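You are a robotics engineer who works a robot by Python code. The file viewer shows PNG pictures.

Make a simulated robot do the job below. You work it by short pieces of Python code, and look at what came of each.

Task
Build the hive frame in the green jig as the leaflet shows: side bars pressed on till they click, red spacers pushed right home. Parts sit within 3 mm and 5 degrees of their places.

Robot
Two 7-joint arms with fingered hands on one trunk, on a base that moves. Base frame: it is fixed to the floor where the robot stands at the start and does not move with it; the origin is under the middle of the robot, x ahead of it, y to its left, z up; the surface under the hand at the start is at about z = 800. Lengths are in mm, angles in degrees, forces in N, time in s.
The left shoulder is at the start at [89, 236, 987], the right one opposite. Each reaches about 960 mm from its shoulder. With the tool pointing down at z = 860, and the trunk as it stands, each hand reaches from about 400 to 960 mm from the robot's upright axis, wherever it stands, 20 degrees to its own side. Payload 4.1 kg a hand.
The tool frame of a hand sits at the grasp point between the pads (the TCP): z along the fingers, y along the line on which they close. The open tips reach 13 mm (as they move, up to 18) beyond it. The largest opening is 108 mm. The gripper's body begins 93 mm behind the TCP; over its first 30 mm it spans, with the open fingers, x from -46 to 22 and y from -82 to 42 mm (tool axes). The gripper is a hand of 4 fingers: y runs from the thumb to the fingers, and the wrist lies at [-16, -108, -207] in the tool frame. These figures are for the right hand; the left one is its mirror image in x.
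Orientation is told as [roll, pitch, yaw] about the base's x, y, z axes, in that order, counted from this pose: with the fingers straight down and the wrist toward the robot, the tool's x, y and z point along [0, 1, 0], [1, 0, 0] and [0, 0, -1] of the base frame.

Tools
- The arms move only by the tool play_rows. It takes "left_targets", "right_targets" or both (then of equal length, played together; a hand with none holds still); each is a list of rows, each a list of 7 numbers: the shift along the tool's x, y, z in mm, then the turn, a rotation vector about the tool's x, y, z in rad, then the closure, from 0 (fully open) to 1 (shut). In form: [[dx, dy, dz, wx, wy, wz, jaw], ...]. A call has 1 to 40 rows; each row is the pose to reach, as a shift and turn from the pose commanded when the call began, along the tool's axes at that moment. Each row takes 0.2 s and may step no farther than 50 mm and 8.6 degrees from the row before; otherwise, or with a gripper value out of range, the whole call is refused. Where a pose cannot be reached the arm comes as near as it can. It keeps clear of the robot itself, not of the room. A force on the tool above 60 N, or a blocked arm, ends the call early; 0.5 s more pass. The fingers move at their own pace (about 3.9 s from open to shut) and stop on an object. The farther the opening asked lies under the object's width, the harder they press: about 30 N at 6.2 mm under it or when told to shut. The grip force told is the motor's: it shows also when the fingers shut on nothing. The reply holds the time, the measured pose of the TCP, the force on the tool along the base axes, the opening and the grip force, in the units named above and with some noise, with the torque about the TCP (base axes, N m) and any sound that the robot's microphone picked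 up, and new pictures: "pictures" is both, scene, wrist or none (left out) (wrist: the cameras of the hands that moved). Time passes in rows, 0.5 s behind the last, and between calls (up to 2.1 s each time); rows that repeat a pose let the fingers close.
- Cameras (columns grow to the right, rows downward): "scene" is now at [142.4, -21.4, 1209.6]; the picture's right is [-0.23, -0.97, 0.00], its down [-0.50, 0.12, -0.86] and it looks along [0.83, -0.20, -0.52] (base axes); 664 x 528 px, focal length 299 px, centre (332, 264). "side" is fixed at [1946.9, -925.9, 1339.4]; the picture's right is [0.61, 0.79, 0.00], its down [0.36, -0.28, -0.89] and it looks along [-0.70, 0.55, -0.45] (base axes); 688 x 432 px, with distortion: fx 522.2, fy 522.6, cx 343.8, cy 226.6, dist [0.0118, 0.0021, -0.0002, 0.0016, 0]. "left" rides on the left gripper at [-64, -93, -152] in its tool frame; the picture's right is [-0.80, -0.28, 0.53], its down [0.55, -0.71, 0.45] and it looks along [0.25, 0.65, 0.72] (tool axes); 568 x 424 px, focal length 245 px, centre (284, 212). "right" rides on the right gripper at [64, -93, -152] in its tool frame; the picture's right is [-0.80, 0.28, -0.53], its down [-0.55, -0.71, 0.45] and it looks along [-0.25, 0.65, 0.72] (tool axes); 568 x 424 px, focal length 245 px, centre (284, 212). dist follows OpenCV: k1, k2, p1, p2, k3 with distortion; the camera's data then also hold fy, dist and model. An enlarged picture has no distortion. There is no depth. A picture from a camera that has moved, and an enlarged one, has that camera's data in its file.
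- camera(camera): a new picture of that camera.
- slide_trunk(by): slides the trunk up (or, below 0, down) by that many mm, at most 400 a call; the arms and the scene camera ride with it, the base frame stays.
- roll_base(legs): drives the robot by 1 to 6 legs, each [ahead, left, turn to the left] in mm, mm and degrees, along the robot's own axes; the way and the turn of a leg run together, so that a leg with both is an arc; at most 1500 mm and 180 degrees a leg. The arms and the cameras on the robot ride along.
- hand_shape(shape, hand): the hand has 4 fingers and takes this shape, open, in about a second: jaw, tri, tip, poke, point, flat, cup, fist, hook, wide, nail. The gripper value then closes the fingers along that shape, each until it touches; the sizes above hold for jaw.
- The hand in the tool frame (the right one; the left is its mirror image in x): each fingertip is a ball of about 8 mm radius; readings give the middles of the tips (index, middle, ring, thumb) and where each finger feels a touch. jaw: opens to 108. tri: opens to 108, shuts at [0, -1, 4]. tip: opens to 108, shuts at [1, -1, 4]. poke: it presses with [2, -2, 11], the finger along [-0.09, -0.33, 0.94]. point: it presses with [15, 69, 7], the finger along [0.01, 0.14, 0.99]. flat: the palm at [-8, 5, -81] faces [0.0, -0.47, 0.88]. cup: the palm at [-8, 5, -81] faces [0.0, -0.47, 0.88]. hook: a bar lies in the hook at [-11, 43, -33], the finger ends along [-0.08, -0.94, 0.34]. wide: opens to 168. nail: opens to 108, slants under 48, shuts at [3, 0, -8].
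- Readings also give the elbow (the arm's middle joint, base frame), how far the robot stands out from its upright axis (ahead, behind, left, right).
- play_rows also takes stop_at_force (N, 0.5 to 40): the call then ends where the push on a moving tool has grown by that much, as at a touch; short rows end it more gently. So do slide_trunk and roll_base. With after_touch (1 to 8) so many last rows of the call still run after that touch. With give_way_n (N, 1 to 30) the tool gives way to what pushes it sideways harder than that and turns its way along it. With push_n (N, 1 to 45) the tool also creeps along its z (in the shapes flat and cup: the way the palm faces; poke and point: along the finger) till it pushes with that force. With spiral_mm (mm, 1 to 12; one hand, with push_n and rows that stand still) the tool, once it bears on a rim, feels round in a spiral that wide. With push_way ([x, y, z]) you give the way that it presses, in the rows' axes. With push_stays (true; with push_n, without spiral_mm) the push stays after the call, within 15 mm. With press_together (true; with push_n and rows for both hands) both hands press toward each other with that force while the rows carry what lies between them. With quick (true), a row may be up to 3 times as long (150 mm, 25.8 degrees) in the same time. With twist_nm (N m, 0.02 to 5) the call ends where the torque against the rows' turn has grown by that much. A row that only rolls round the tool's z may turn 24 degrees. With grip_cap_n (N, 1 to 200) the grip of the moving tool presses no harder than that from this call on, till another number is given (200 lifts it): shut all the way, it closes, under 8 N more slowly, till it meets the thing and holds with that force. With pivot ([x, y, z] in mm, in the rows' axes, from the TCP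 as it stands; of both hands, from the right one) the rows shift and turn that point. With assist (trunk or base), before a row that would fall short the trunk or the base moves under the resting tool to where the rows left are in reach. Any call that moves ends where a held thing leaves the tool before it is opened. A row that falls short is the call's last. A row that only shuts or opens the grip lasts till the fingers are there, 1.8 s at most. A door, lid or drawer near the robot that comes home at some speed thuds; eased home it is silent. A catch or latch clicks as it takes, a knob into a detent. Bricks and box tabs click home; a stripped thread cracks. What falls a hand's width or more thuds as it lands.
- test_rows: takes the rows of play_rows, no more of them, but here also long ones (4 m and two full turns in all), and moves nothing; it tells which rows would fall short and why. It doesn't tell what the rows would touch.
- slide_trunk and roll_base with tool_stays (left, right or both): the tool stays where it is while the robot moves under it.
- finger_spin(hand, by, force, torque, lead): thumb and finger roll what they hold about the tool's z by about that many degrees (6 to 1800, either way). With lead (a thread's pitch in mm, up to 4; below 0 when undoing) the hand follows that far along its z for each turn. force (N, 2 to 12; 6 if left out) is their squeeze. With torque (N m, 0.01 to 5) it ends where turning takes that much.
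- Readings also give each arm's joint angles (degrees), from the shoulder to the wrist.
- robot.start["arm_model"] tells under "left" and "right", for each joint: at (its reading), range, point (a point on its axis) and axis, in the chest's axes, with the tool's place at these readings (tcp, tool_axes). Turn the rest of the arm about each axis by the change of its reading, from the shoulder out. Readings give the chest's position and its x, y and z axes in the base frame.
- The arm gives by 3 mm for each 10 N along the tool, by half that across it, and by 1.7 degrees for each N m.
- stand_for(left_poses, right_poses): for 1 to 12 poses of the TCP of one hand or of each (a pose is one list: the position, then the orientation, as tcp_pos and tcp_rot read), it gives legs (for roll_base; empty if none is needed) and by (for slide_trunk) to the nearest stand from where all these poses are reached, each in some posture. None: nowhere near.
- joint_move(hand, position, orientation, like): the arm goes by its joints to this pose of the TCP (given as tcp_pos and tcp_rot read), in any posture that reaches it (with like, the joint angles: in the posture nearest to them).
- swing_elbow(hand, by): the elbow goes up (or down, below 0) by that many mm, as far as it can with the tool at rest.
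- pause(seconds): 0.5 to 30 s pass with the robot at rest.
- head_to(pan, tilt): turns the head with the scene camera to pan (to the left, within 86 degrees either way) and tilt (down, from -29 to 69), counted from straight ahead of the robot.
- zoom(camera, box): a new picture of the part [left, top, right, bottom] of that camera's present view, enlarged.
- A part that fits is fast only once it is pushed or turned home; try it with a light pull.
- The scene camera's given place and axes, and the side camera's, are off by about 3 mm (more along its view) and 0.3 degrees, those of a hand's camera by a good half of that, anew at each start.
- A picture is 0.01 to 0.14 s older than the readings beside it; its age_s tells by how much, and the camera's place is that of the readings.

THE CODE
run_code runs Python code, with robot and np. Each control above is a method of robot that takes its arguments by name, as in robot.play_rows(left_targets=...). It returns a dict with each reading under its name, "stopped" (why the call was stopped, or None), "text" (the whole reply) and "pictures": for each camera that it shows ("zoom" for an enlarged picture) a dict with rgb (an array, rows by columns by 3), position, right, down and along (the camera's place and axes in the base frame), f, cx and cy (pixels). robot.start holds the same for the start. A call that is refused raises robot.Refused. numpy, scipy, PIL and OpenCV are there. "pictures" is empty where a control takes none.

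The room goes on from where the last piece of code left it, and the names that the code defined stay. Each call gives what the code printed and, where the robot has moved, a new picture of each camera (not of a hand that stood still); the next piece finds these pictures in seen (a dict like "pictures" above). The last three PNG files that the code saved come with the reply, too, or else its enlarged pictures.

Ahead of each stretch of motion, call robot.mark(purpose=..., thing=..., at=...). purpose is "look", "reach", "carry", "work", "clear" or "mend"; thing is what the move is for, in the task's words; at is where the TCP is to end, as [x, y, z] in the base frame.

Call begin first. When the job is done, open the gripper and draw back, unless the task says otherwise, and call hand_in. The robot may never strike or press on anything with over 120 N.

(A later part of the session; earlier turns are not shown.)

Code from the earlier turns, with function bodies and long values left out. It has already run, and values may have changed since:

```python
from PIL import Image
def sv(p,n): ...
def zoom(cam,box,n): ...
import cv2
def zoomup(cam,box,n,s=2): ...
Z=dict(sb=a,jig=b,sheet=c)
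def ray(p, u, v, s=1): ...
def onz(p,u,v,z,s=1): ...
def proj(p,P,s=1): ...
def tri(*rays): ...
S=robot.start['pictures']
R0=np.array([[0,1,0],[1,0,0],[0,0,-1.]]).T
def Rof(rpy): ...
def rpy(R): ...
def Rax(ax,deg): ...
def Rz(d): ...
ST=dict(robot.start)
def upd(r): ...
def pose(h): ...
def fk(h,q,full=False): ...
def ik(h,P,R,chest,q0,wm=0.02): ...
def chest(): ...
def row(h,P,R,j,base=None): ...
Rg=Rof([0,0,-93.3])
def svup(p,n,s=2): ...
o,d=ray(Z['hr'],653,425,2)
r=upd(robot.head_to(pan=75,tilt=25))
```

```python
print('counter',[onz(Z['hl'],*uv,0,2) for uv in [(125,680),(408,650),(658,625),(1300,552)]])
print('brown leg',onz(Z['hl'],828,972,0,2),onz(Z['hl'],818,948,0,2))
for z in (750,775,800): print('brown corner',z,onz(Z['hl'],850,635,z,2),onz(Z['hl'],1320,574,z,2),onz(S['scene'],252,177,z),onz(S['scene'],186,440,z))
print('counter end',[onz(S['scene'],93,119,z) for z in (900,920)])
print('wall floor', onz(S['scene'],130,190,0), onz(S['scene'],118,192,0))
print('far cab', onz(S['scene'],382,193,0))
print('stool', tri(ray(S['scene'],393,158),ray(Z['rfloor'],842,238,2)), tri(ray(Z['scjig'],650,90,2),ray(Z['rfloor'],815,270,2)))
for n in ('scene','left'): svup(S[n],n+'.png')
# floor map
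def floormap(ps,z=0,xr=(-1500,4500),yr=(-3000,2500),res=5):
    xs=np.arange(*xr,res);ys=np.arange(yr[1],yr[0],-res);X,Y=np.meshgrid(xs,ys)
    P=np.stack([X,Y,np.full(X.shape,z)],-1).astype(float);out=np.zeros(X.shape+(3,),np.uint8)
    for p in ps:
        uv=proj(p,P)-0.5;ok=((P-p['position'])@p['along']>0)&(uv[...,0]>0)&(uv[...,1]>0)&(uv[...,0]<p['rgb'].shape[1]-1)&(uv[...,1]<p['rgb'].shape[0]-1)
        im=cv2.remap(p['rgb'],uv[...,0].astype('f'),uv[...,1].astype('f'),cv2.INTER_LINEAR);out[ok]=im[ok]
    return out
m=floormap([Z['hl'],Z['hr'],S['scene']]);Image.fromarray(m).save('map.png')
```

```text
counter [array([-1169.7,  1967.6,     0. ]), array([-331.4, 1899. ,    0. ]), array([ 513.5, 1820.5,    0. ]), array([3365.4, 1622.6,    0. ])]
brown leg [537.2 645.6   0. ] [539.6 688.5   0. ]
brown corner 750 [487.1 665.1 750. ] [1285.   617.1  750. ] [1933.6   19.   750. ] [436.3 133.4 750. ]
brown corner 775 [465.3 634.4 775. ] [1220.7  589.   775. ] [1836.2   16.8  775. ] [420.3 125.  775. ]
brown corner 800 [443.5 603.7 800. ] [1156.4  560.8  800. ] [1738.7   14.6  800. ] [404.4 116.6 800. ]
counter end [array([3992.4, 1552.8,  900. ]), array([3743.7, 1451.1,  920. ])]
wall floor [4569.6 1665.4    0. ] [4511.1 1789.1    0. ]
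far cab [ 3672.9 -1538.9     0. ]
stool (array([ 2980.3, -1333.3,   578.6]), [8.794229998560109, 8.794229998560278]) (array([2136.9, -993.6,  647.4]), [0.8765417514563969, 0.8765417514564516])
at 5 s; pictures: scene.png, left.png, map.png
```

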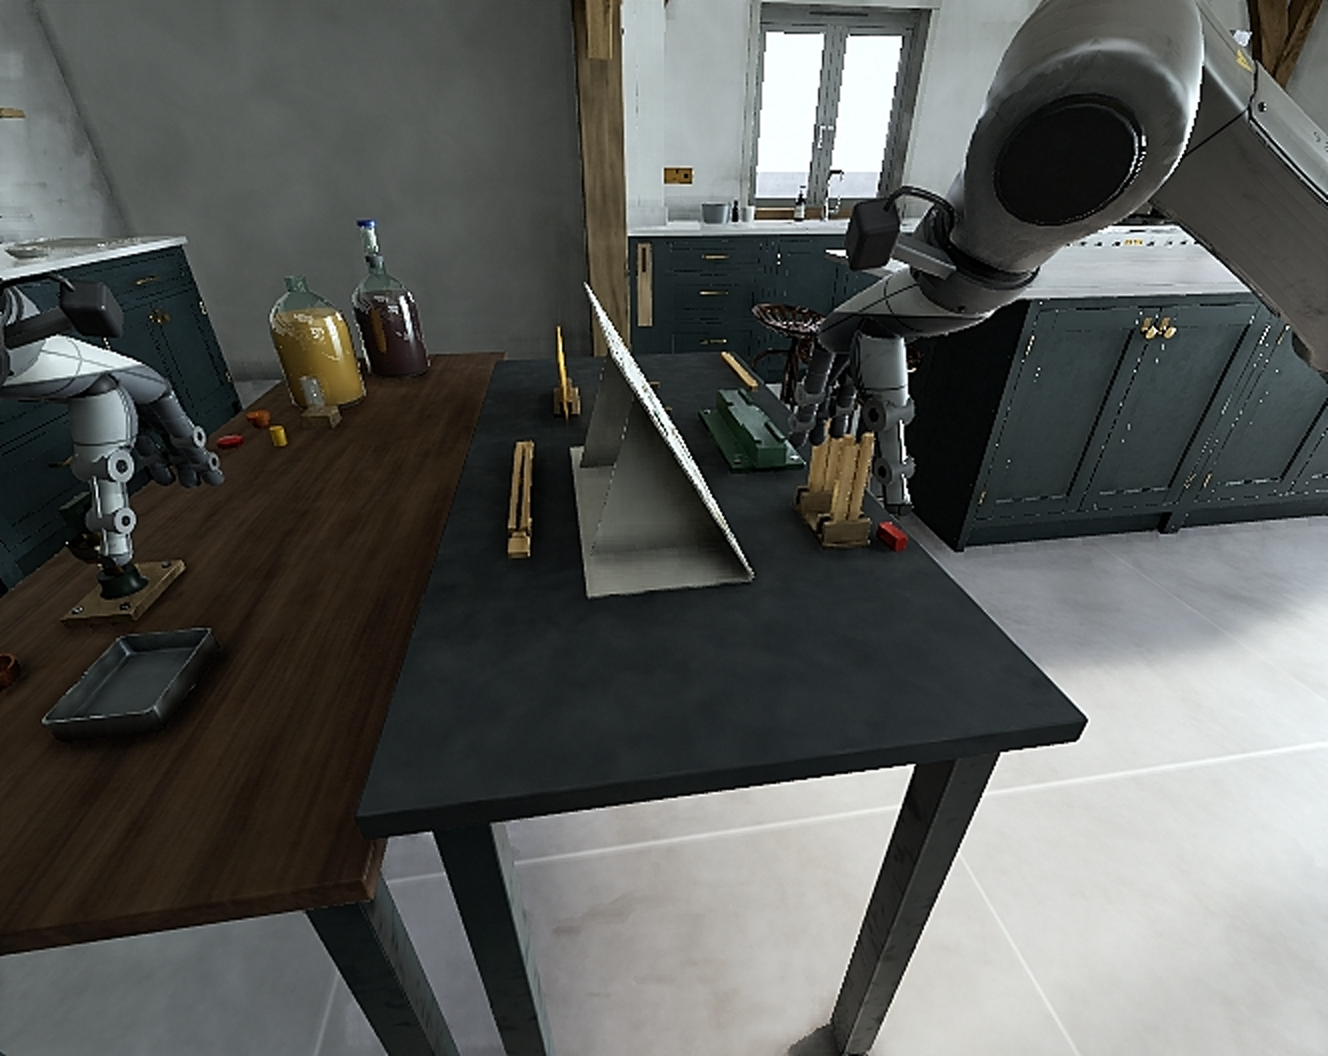

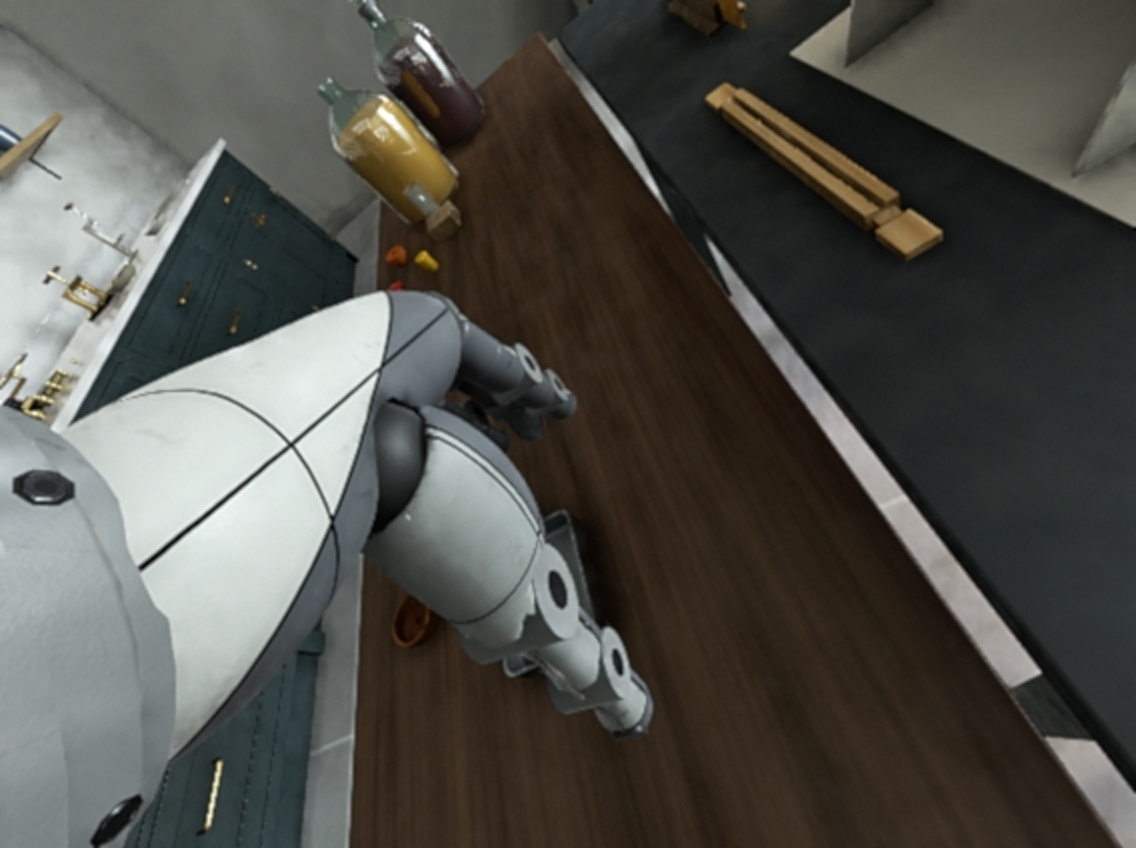

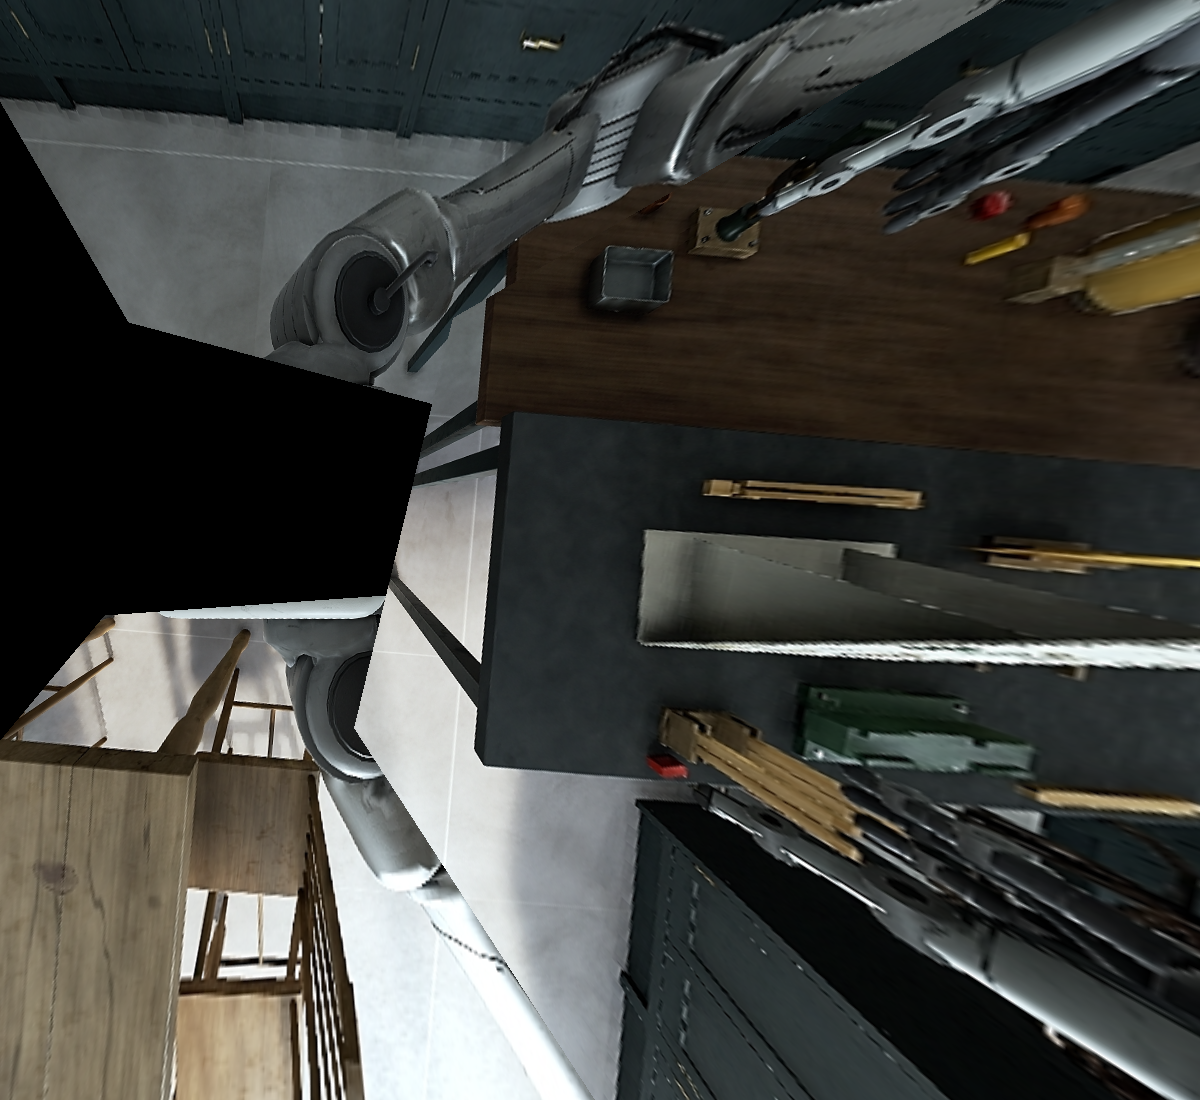

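```python
Z['base']=zoomup('side',[160,215,290,320],'z1.png')
Z['rbase']=zoomup('right',[0,350,100,424],'z2.png')
Z['rstool']=zoomup('right',[355,85,465,185],'z3.png')
for z in (40,180):
  for P in [(289,-120),(120,-289),(-120,-289),(-289,-120)]: print(P,z,proj(Z['base'],[*P,z],2),proj(Z['rbase'],[*P,z],2))
print('cab',onz(Z['rob'],190,404,0,2),onz(Z['rob'],322,383,0,2),'chair2 feet',onz(Z['gap'],132,352,0,2),onz(Z['gap'],110,245,0,2),onz(Z['hr'],1207,913,0,2),onz(Z['hr'],1108,746,0,2))
print('cab2',onz(Z['hr'],1253,256,900,2),onz(Z['hr'],1197,400,0,2))
```

```text
(289, -120) 40 [920.1 771.5] [564.4 602.5]
(120, -289) 40 [468.9 737.4] [ 659.1 1731.9]
(-120, -289) 40 [288.  537.7] [-527.4 3712.5]
(-289, -120) 40 [449.5 324.2] [-3652.  6244.]
(289, -120) 180 [897.9 539. ] [466.8 674.3]
(120, -289) 180 [433.7 506.8] [ 566.9 2018.6]
(-120, -289) 180 [250.5 318.4] [-957.5 4615.5]
(-289, -120) 180 [419.1 117.8] [-5637.3  8751.2]
cab [-2498.5  -302.      0. ] [-2463.4    65.4     0. ] chair2 feet [-933.9 -791.2    0. ] [-1363.6  -754.5     0. ] [-940.7 -788.7    0. ] [ -976.1 -1185.9     0. ]
cab2 [-2692.7 -3613.6   900. ] [-3138.5 -4111.4     0. ]
at 5 s; pictures: z1.png, z2.png, z3.png
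```

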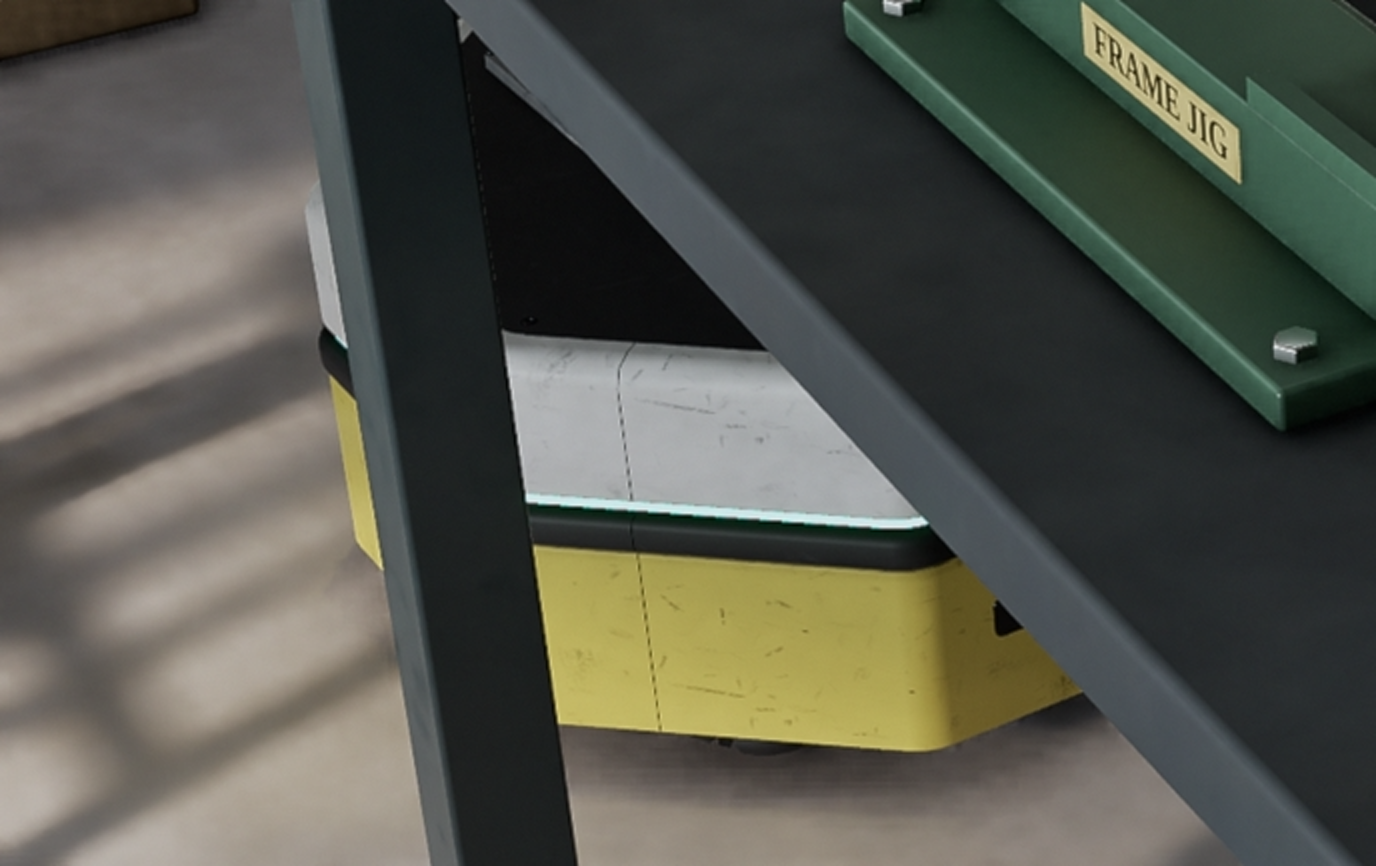

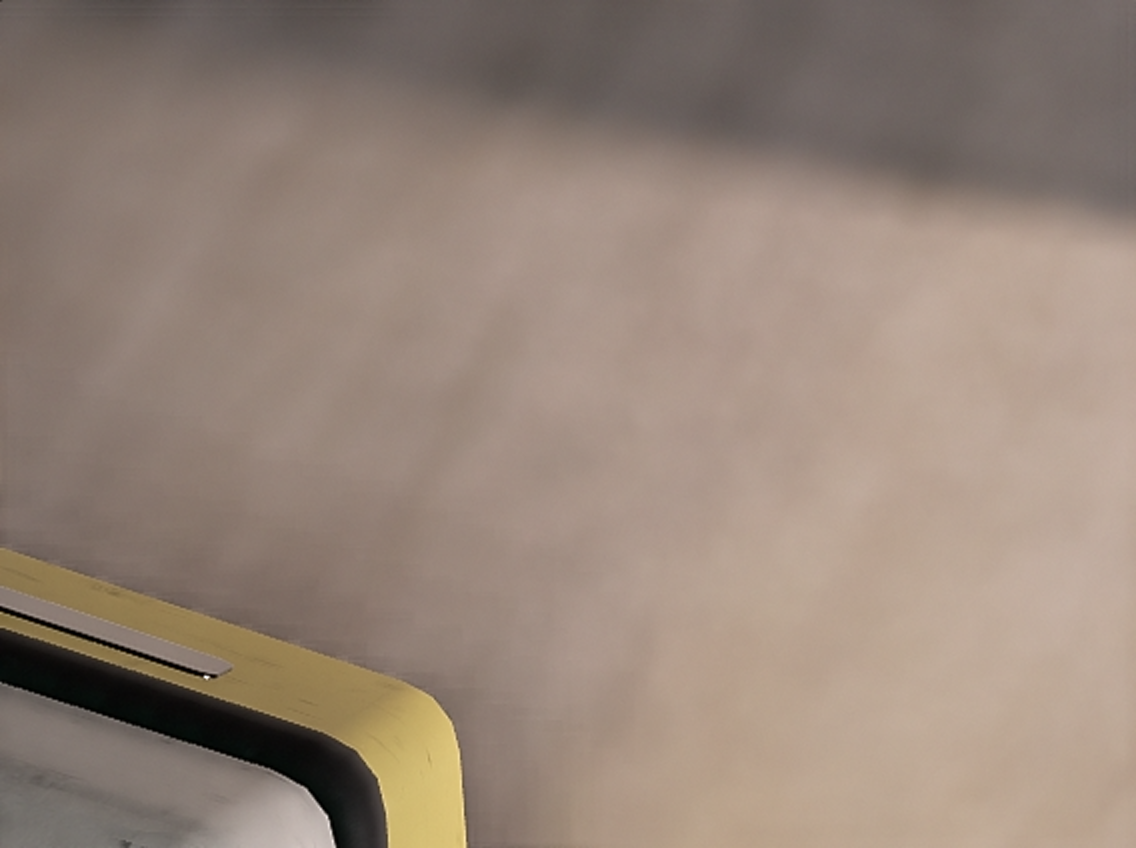

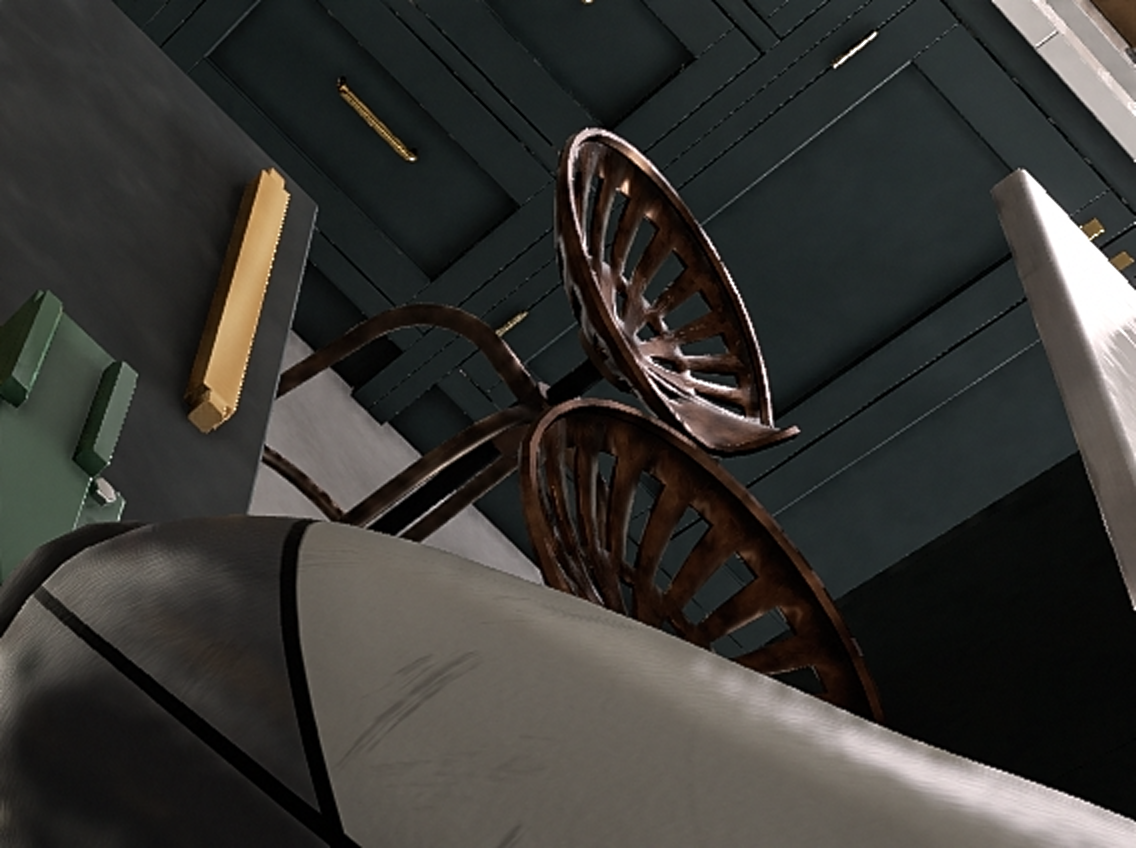

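```python
print(tri(ray(Z['base'],935,751,2),ray(Z['rbase'],440,705,2)))
print(tri(ray(Z['base'],920,568,2),ray(Z['rbase'],362,752,2)))
for z in (20,30,40):
    print(z,'side',[onz(Z['base'],*uv,z,2)[:2] for uv in [(1080,693),(960,743),(935,751),(900,751),(660,731),(560,723),(383,570),(358,543)]])
    print(z,'right',[onz(Z['rbase'],*uv,z,2)[:2] for uv in [(0,548),(400,681),(440,705),(460,750),(467,847)]])
for z in (150,165): print(z,[onz(Z['base'],*uv,z,2)[:2] for uv in [(910,545),(530,522),(319,345)]])
print('stool2 rim',tri(ray(Z['scjig'],650,85,2),ray(Z['rstool'],540,415,2)))
for P in [(1000,-900),(1050,-850)]:
    pass
print(robot.stand_for(left_poses=[[720,-390,930,0,0,-5],[1063,-389,870,0,0,85]],right_poses=[[1328,-88,920,0,0,85],[1610,-255,820,0,0,110]])['text'])
```

```text
(array([ 266.2, -105.5,   32.8]), [5.270649286388137, 5.270649286388007])
(array([ 270.4, -105.7,  147.1]), [4.723124528252524, 4.723124528252625])
20 side [array([253.1,  -5.9]), array([253.9, -78.8]), array([252.1, -92.7]), array([ 240.9, -107. ]), array([ 147.8, -197.7]), array([ 108.9, -236. ]), array([ -87.6, -250.4]), array([-122.6, -250.4])]
20 right [array([264. ,  -3.8]), array([264., -98.]), array([ 262.2, -109.4]), array([ 255.9, -120. ]), array([ 240.3, -135.5])]
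30 side [array([265.9, -12.8]), array([266.7, -85.3]), array([265., -99.]), array([ 253.9, -113.3]), array([ 161.5, -203.2]), array([ 122.9, -241.2]), array([ -72.2, -255.5]), array([-106.9, -255.5])]
30 right [array([265.3,  -5.3]), array([265.3, -98.8]), array([ 263.5, -110. ]), array([ 257.2, -120.5]), array([ 241.8, -135.8])]
40 side [array([278.8, -19.8]), array([279.5, -91.7]), array([ 277.8, -105.3]), array([ 266.8, -119.5]), array([ 175.1, -208.8]), array([ 136.8, -246.5]), array([ -56.8, -260.7]), array([ -91.2, -260.6])]
40 right [array([266.6,  -6.9]), array([266.6, -99.5]), array([ 264.8, -110.6]), array([ 258.6, -121. ]), array([ 243.3, -136.2])]
150 [array([254.6, -97.1]), array([ 116.4, -239.7]), array([-122.2, -254.2])]
165 [array([ 276. , -107.5]), array([ 139.5, -248.4]), array([ -96.1, -262.6])]
stool2 rim (array([1855.8, -854.3,  731.4]), [1.2446740283657627, 1.2446740283663682])
legs: [[975.0, -750.0, 0.0], [0.0, 0.0, 90.0]]
by: 0.0
at 5 s; pictures: scene, side
```

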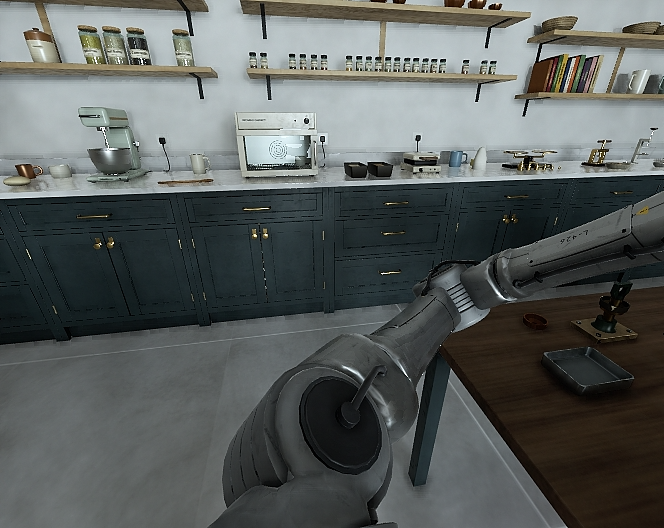

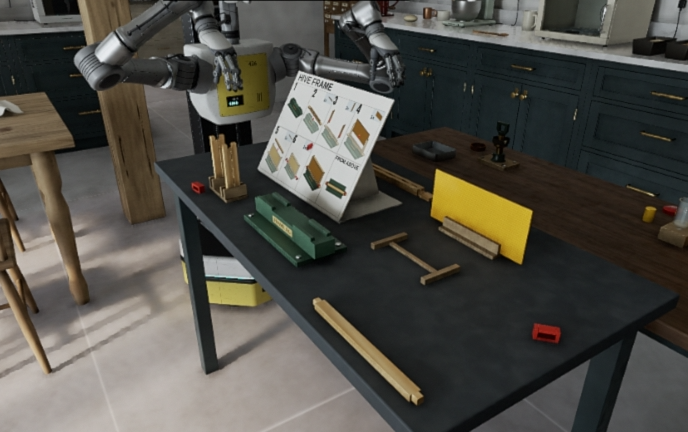

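```python
def leg(p0,p1):
    th=p1[2]-p0[2]; d=np.array([p1[0]-p0[0],p1[1]-p0[1],0.])
    v=Rz(-p0[2]-th/2)@d/np.sinc(np.radians(th/2)/np.pi)
    return [float(v[0]),float(v[1]),float(th)]
def legs(*ps):
    cur=list(ST['robot x, y, heading']);out=[]
    for p in ps:
        p=list(p);p[2]=cur[2]+(p[2]-cur[2]+180)%360-180
        out.append(leg(cur,p));cur=p
    return out
def ch(x,y,hd,dz): return (np.array([x,y,976+dz])+Rz(hd)@[3,0,0],Rz(hd))
for st in [(150,60,-20,200),(140,60,-30,200),(120,60,-35,200)]:
    for P in ([951,-3,815],[951,10,950]):
        q,e,pts=ik('left',P,Rg,ch(*st),ST['left_joint angles']);print(st,q,round(e,1),pts[3],pts[5])
print('capper',tri(ray(S['side'],501,123),ray(S['scene'],36,249)), onz(Z['hl'],1210,655,760,2))
# work stand
JO=np.array([1063.5,-389.,0]);RJ=Rz(-5.2)
def W(X,Y,z): return JO+RJ@[X,Y,0]+[0,0,z]
def WR(yaw,tilt=0): return RJ@Rax([0,1,0],tilt)@Rz(90+yaw)@R0
tests=[('left',W(0,0,860),WR(0)),('left',W(-340,-30,930),WR(-90)),('left',W(-136,0,970),WR(-90)),('left',W(136,0,1010),WR(-90)),('left',W(-160,0,855),WR(0,-25)),('left',[702,-449,815],WR(-90)),
('right',[1328,-88,920],WR(0)),('right',W(0,0,1110),WR(0)),('right',[1455,-510,812],WR(0)),('right',W(0,0,990),WR(0)),('right',[1612,-255,815],Rz(-45)@WR(0,25)),('right',W(160,0,855),WR(0,25))]
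for X,Y,dz in [(50,-520,200),(80,-480,250)]:
    c=W(X,Y,0);print(c)
    for h,P,R in tests:
        q,e,pts=ik(h,P,R,ch(c[0],c[1],84.8,dz),robot.start[h+'_joint angles']);print(h,np.array(P),q,round(e,1),pts[3])
```

```text
(150, 60, -20, 200) [ 59.2  34.2 -41.9  55.1  89.6 -70.1 -54.9] 0.0 [ 672.8  268.4 1052.2] [ 973.5  104.1 1021.9]
(150, 60, -20, 200) [ 67.7  44.7 -46.6  65.7  98.7 -74.6 -45.2] 0.0 [ 689.3  308.8 1129.1] [ 973.5  117.1 1156.9]
(140, 60, -30, 200) [ 48.7  48.2 -36.2  66.6  91.  -68.9 -50.5] 0.0 [ 684.2  289.  1043.7] [ 973.5  104.1 1021.9]
(140, 60, -30, 200) [ 57.6  58.9 -40.2  75.  100.1 -73.6 -42.3] 0.0 [ 699.4  322.3 1124.4] [ 973.5  117.1 1156.9]
(120, 60, -35, 200) [ 43.8  50.6 -27.1  65.   88.5 -72.3 -52.8] 0.0 [ 673.8  272.5 1034.8] [ 973.5  104.1 1021.9]
(120, 60, -35, 200) [ 53.3  63.7 -35.8  73.3 101.1 -74.6 -44.6] 0.0 [ 691.1  310.8 1125.7] [ 973.5  117.1 1156.9]
capper (array([928.7, 521.9, 866. ]), [1.873315898398705, 1.8733158983988547]) [884.7 498.4 760. ]
[1066.2 -911.4    0. ]
left [1063.5 -389.   860. ] [ 57.4  39.6 -78.8 131.5  25.5 -97.5  98.9] 0.0 [ 698.6 -476.8 1039. ]
left [ 722.2 -388.1  930. ] [ 24.5  80.6 -19.3 112.9 116.4 -76.7 -58.7] 0.0 [ 478.6 -676.7 1133.5]
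left [ 928.1 -376.7  970. ] [ 50.   65.7 -38.9 123.8 102.8 -70.4 -27.3] 0.0 [ 552.2 -555.9 1118.8]
left [1198.9 -401.3 1010. ] [ 75.3  35.6 -59.  115.6  85.6 -65.3   2.8] 0.0 [ 760.1 -427.5 1146.5]
left [ 904.2 -374.5  855. ] [ 17.3  62.5 -40.4 134.9  30.9 -58.   77.6] 0.0 [ 521.6 -677.4 1002.2]
left [ 702 -449  815] [  1.8  67.8  -5.8 116.8 101.4 -79.4 -63.6] 0.0 [ 486.  -748.8 1030.3]
right [1328  -88  920] [  80.2   40.1  -76.3   49.3 -106.2   51.5 -148.1] 0.1 [1471.  -495.4 1178.6]
right [1063.5 -389.  1110. ] [120.1  38.9 -89.9 105.3 -96.3  75.6 -86.1] 0.0 [1383.7 -533.9 1418.5]
right [1455 -510  812] [   9.4   83.   -28.9  130.  -139.6   56.6 -121. ] 0.0 [1690.3 -839.6 1121.6]
right [1063.5 -389.   990. ] [ 110.9   32.3  -94.9  108.9 -109.9   73.   -74.3] 0.0 [1362.7 -494.  1353.5]
right [1612 -255  815] [  42.7   72.8  -54.7   78.4 -127.5   39.6  -95.4] 0.0 [1660.4 -705.9 1116.8]
right [1222.8 -403.5  855. ] [  42.6   59.4  -51.2  123.3 -138.4   59.8  -98.5] 0.0 [1618.2 -658.3 1055.3]
[1099.7 -874.3    0. ]
left [1063.5 -389.   860. ] [  33.2   34.3  -66.4  132.5    7.6 -102.1   80.6] 0.0 [ 718.4 -540.9  962.9]
left [ 722.2 -388.1  930. ] [  7.7  74.3  -4.7 114.5 109.8 -81.5 -62.4] 0.0 [ 508.6 -688.4 1126.7]
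left [ 928.1 -376.7  970. ] [ 36.3  67.5 -32.6 129.5  98.3 -69.8 -30.3] 0.0 [ 559.  -567.9 1131.9]
left [1198.9 -401.3 1010. ] [ 64.1  36.9 -56.9 125.1  76.7 -68.5   5.3] 0.0 [ 761.8 -412.8 1131.2]
left [ 904.2 -374.5  855. ] [  4.3  62.3 -36.7 134.2  25.5 -51.3  72.9] 0.0 [ 543.7 -705.4 1034.7]
left [ 702 -449  815] [ -7.   68.4  -5.3 114.8 100.6 -75.2 -72.2] 0.0 [ 513.5 -751.7 1080.9]
right [1328  -88  920] [  78.9   40.9  -81.9   60.2 -112.6   49.6 -133.7] 0.1 [1511.8 -462.3 1219.8]
right [1063.5 -389.  1110. ] [120.4  31.3 -91.8 109.2 -99.5  75.3 -74. ] 0.0 [1368.9 -482.6 1460. ]
right [1455 -510  812] [  -3.5   69.8  -21.2  133.5 -150.5   63.1 -125.8] 0.0 [1699.6 -845.8 1082.8]
right [1063.5 -389.   990. ] [ 111.1   23.   -98.2  110.1 -113.2   73.6  -62.7] 0.0 [1337.6 -445.3 1386.4]
right [1612 -255  815] [  35.9   71.4  -52.5   86.5 -140.    41.6  -83.5] 0.0 [1694.7 -686.5 1140.2]
right [1222.8 -403.5  855. ] [  32.1   51.1  -48.3  126.4 -149.7   65.3  -99.3] 0.0 [1625.3 -645.6 1030.9]
at 5 s; pictures: none, as the robot has not moved
```

```python
robot.mark(purpose='reach',thing='top bar',at=[951,-3,816])
r=upd(robot.slide_trunk(by=200));print(r['stopped'])
r=upd(robot.head_to(pan=22,tilt=40))
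r=upd(robot.roll_base(legs=legs((140,60,-28))));print(r['text'])
Z['s1']=r['pictures']['scene']
def boxof(cam,pts,m=6,p=None):
    p=p or robot.camera(camera=cam)['pictures'][cam]
    uv=proj(p,np.array(pts,float));H,Wd=p['rgb'].shape[:2]
    lo=uv.min(0)-m;hi=uv.max(0)+m
    return [float(max(lo[0],0)),float(max(lo[1],0)),float(min(hi[0],Wd)),float(min(hi[1],H))]
Z['top1']=zoomup('scene',boxof('scene',[[770,30,798],[1130,-30,816]]),'z1.png')
Z['ltop1']=zoomup('left',boxof('left',[[770,30,798],[1130,-30,816]]),'z2.png')
```

```text
None
t: 11.6
left_tcp_pos: [814.3, -3.0, 1183.7]
left_tcp_rot: [0.1, 0.2, -27.8]
left_force: [-0.1, 0.5, 0.1]
left_moment: [-0.01, 0.01, -0.01]
left_grip_width: 107.5
left_grip_force: 0.0
left_shape: jaw
left_fingertips: [[-8.4, 61.5, 3.8], [10.1, 62.0, 3.9], [28.0, 61.3, -0.2], [7.0, -61.9, 2.3]]
left_joint angles: [63.7, 52.4, -19.0, 119.6, 61.9, -115.6, 55.4]
left_elbow: [707.1, 298.9, 1142.3]
right_tcp_pos: [474.5, -392.6, 1220.2]
right_tcp_rot: [0.0, 0.2, -27.8]
right_force: [0.1, -0.4, 0.3]
right_moment: [0.0, 0.02, -0.01]
right_grip_width: 107.6
right_grip_force: 0.0
right_shape: jaw
right_fingertips: [[8.3, 61.7, 3.9], [-9.9, 62.2, 4.5], [-28.3, 61.5, -0.3], [-7.2, -61.6, 2.2]]
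right_joint angles: [79.3, 75.4, -30.3, 114.4, -95.8, 103.5, -126.1]
right_elbow: [160.9, -563.1, 1275.2]
trunk travel left (down, up): [-683.0, 257.0]
robot x, y, heading: [141.8, 58.3, -27.7]
stands out: [706.0, 289.0, 554.0, 621.0]
chest position: [146.1, 57.9, 1175.4]
chest axes: [[0.884, -0.4674, -0.0047], [0.4674, 0.884, 0.0002], [0.0041, -0.0024, 1.0]]
head pan, tilt: [22.1, 39.9]
at 12 s; pictures: scene, right, left, side, z1.png, z2.png
```

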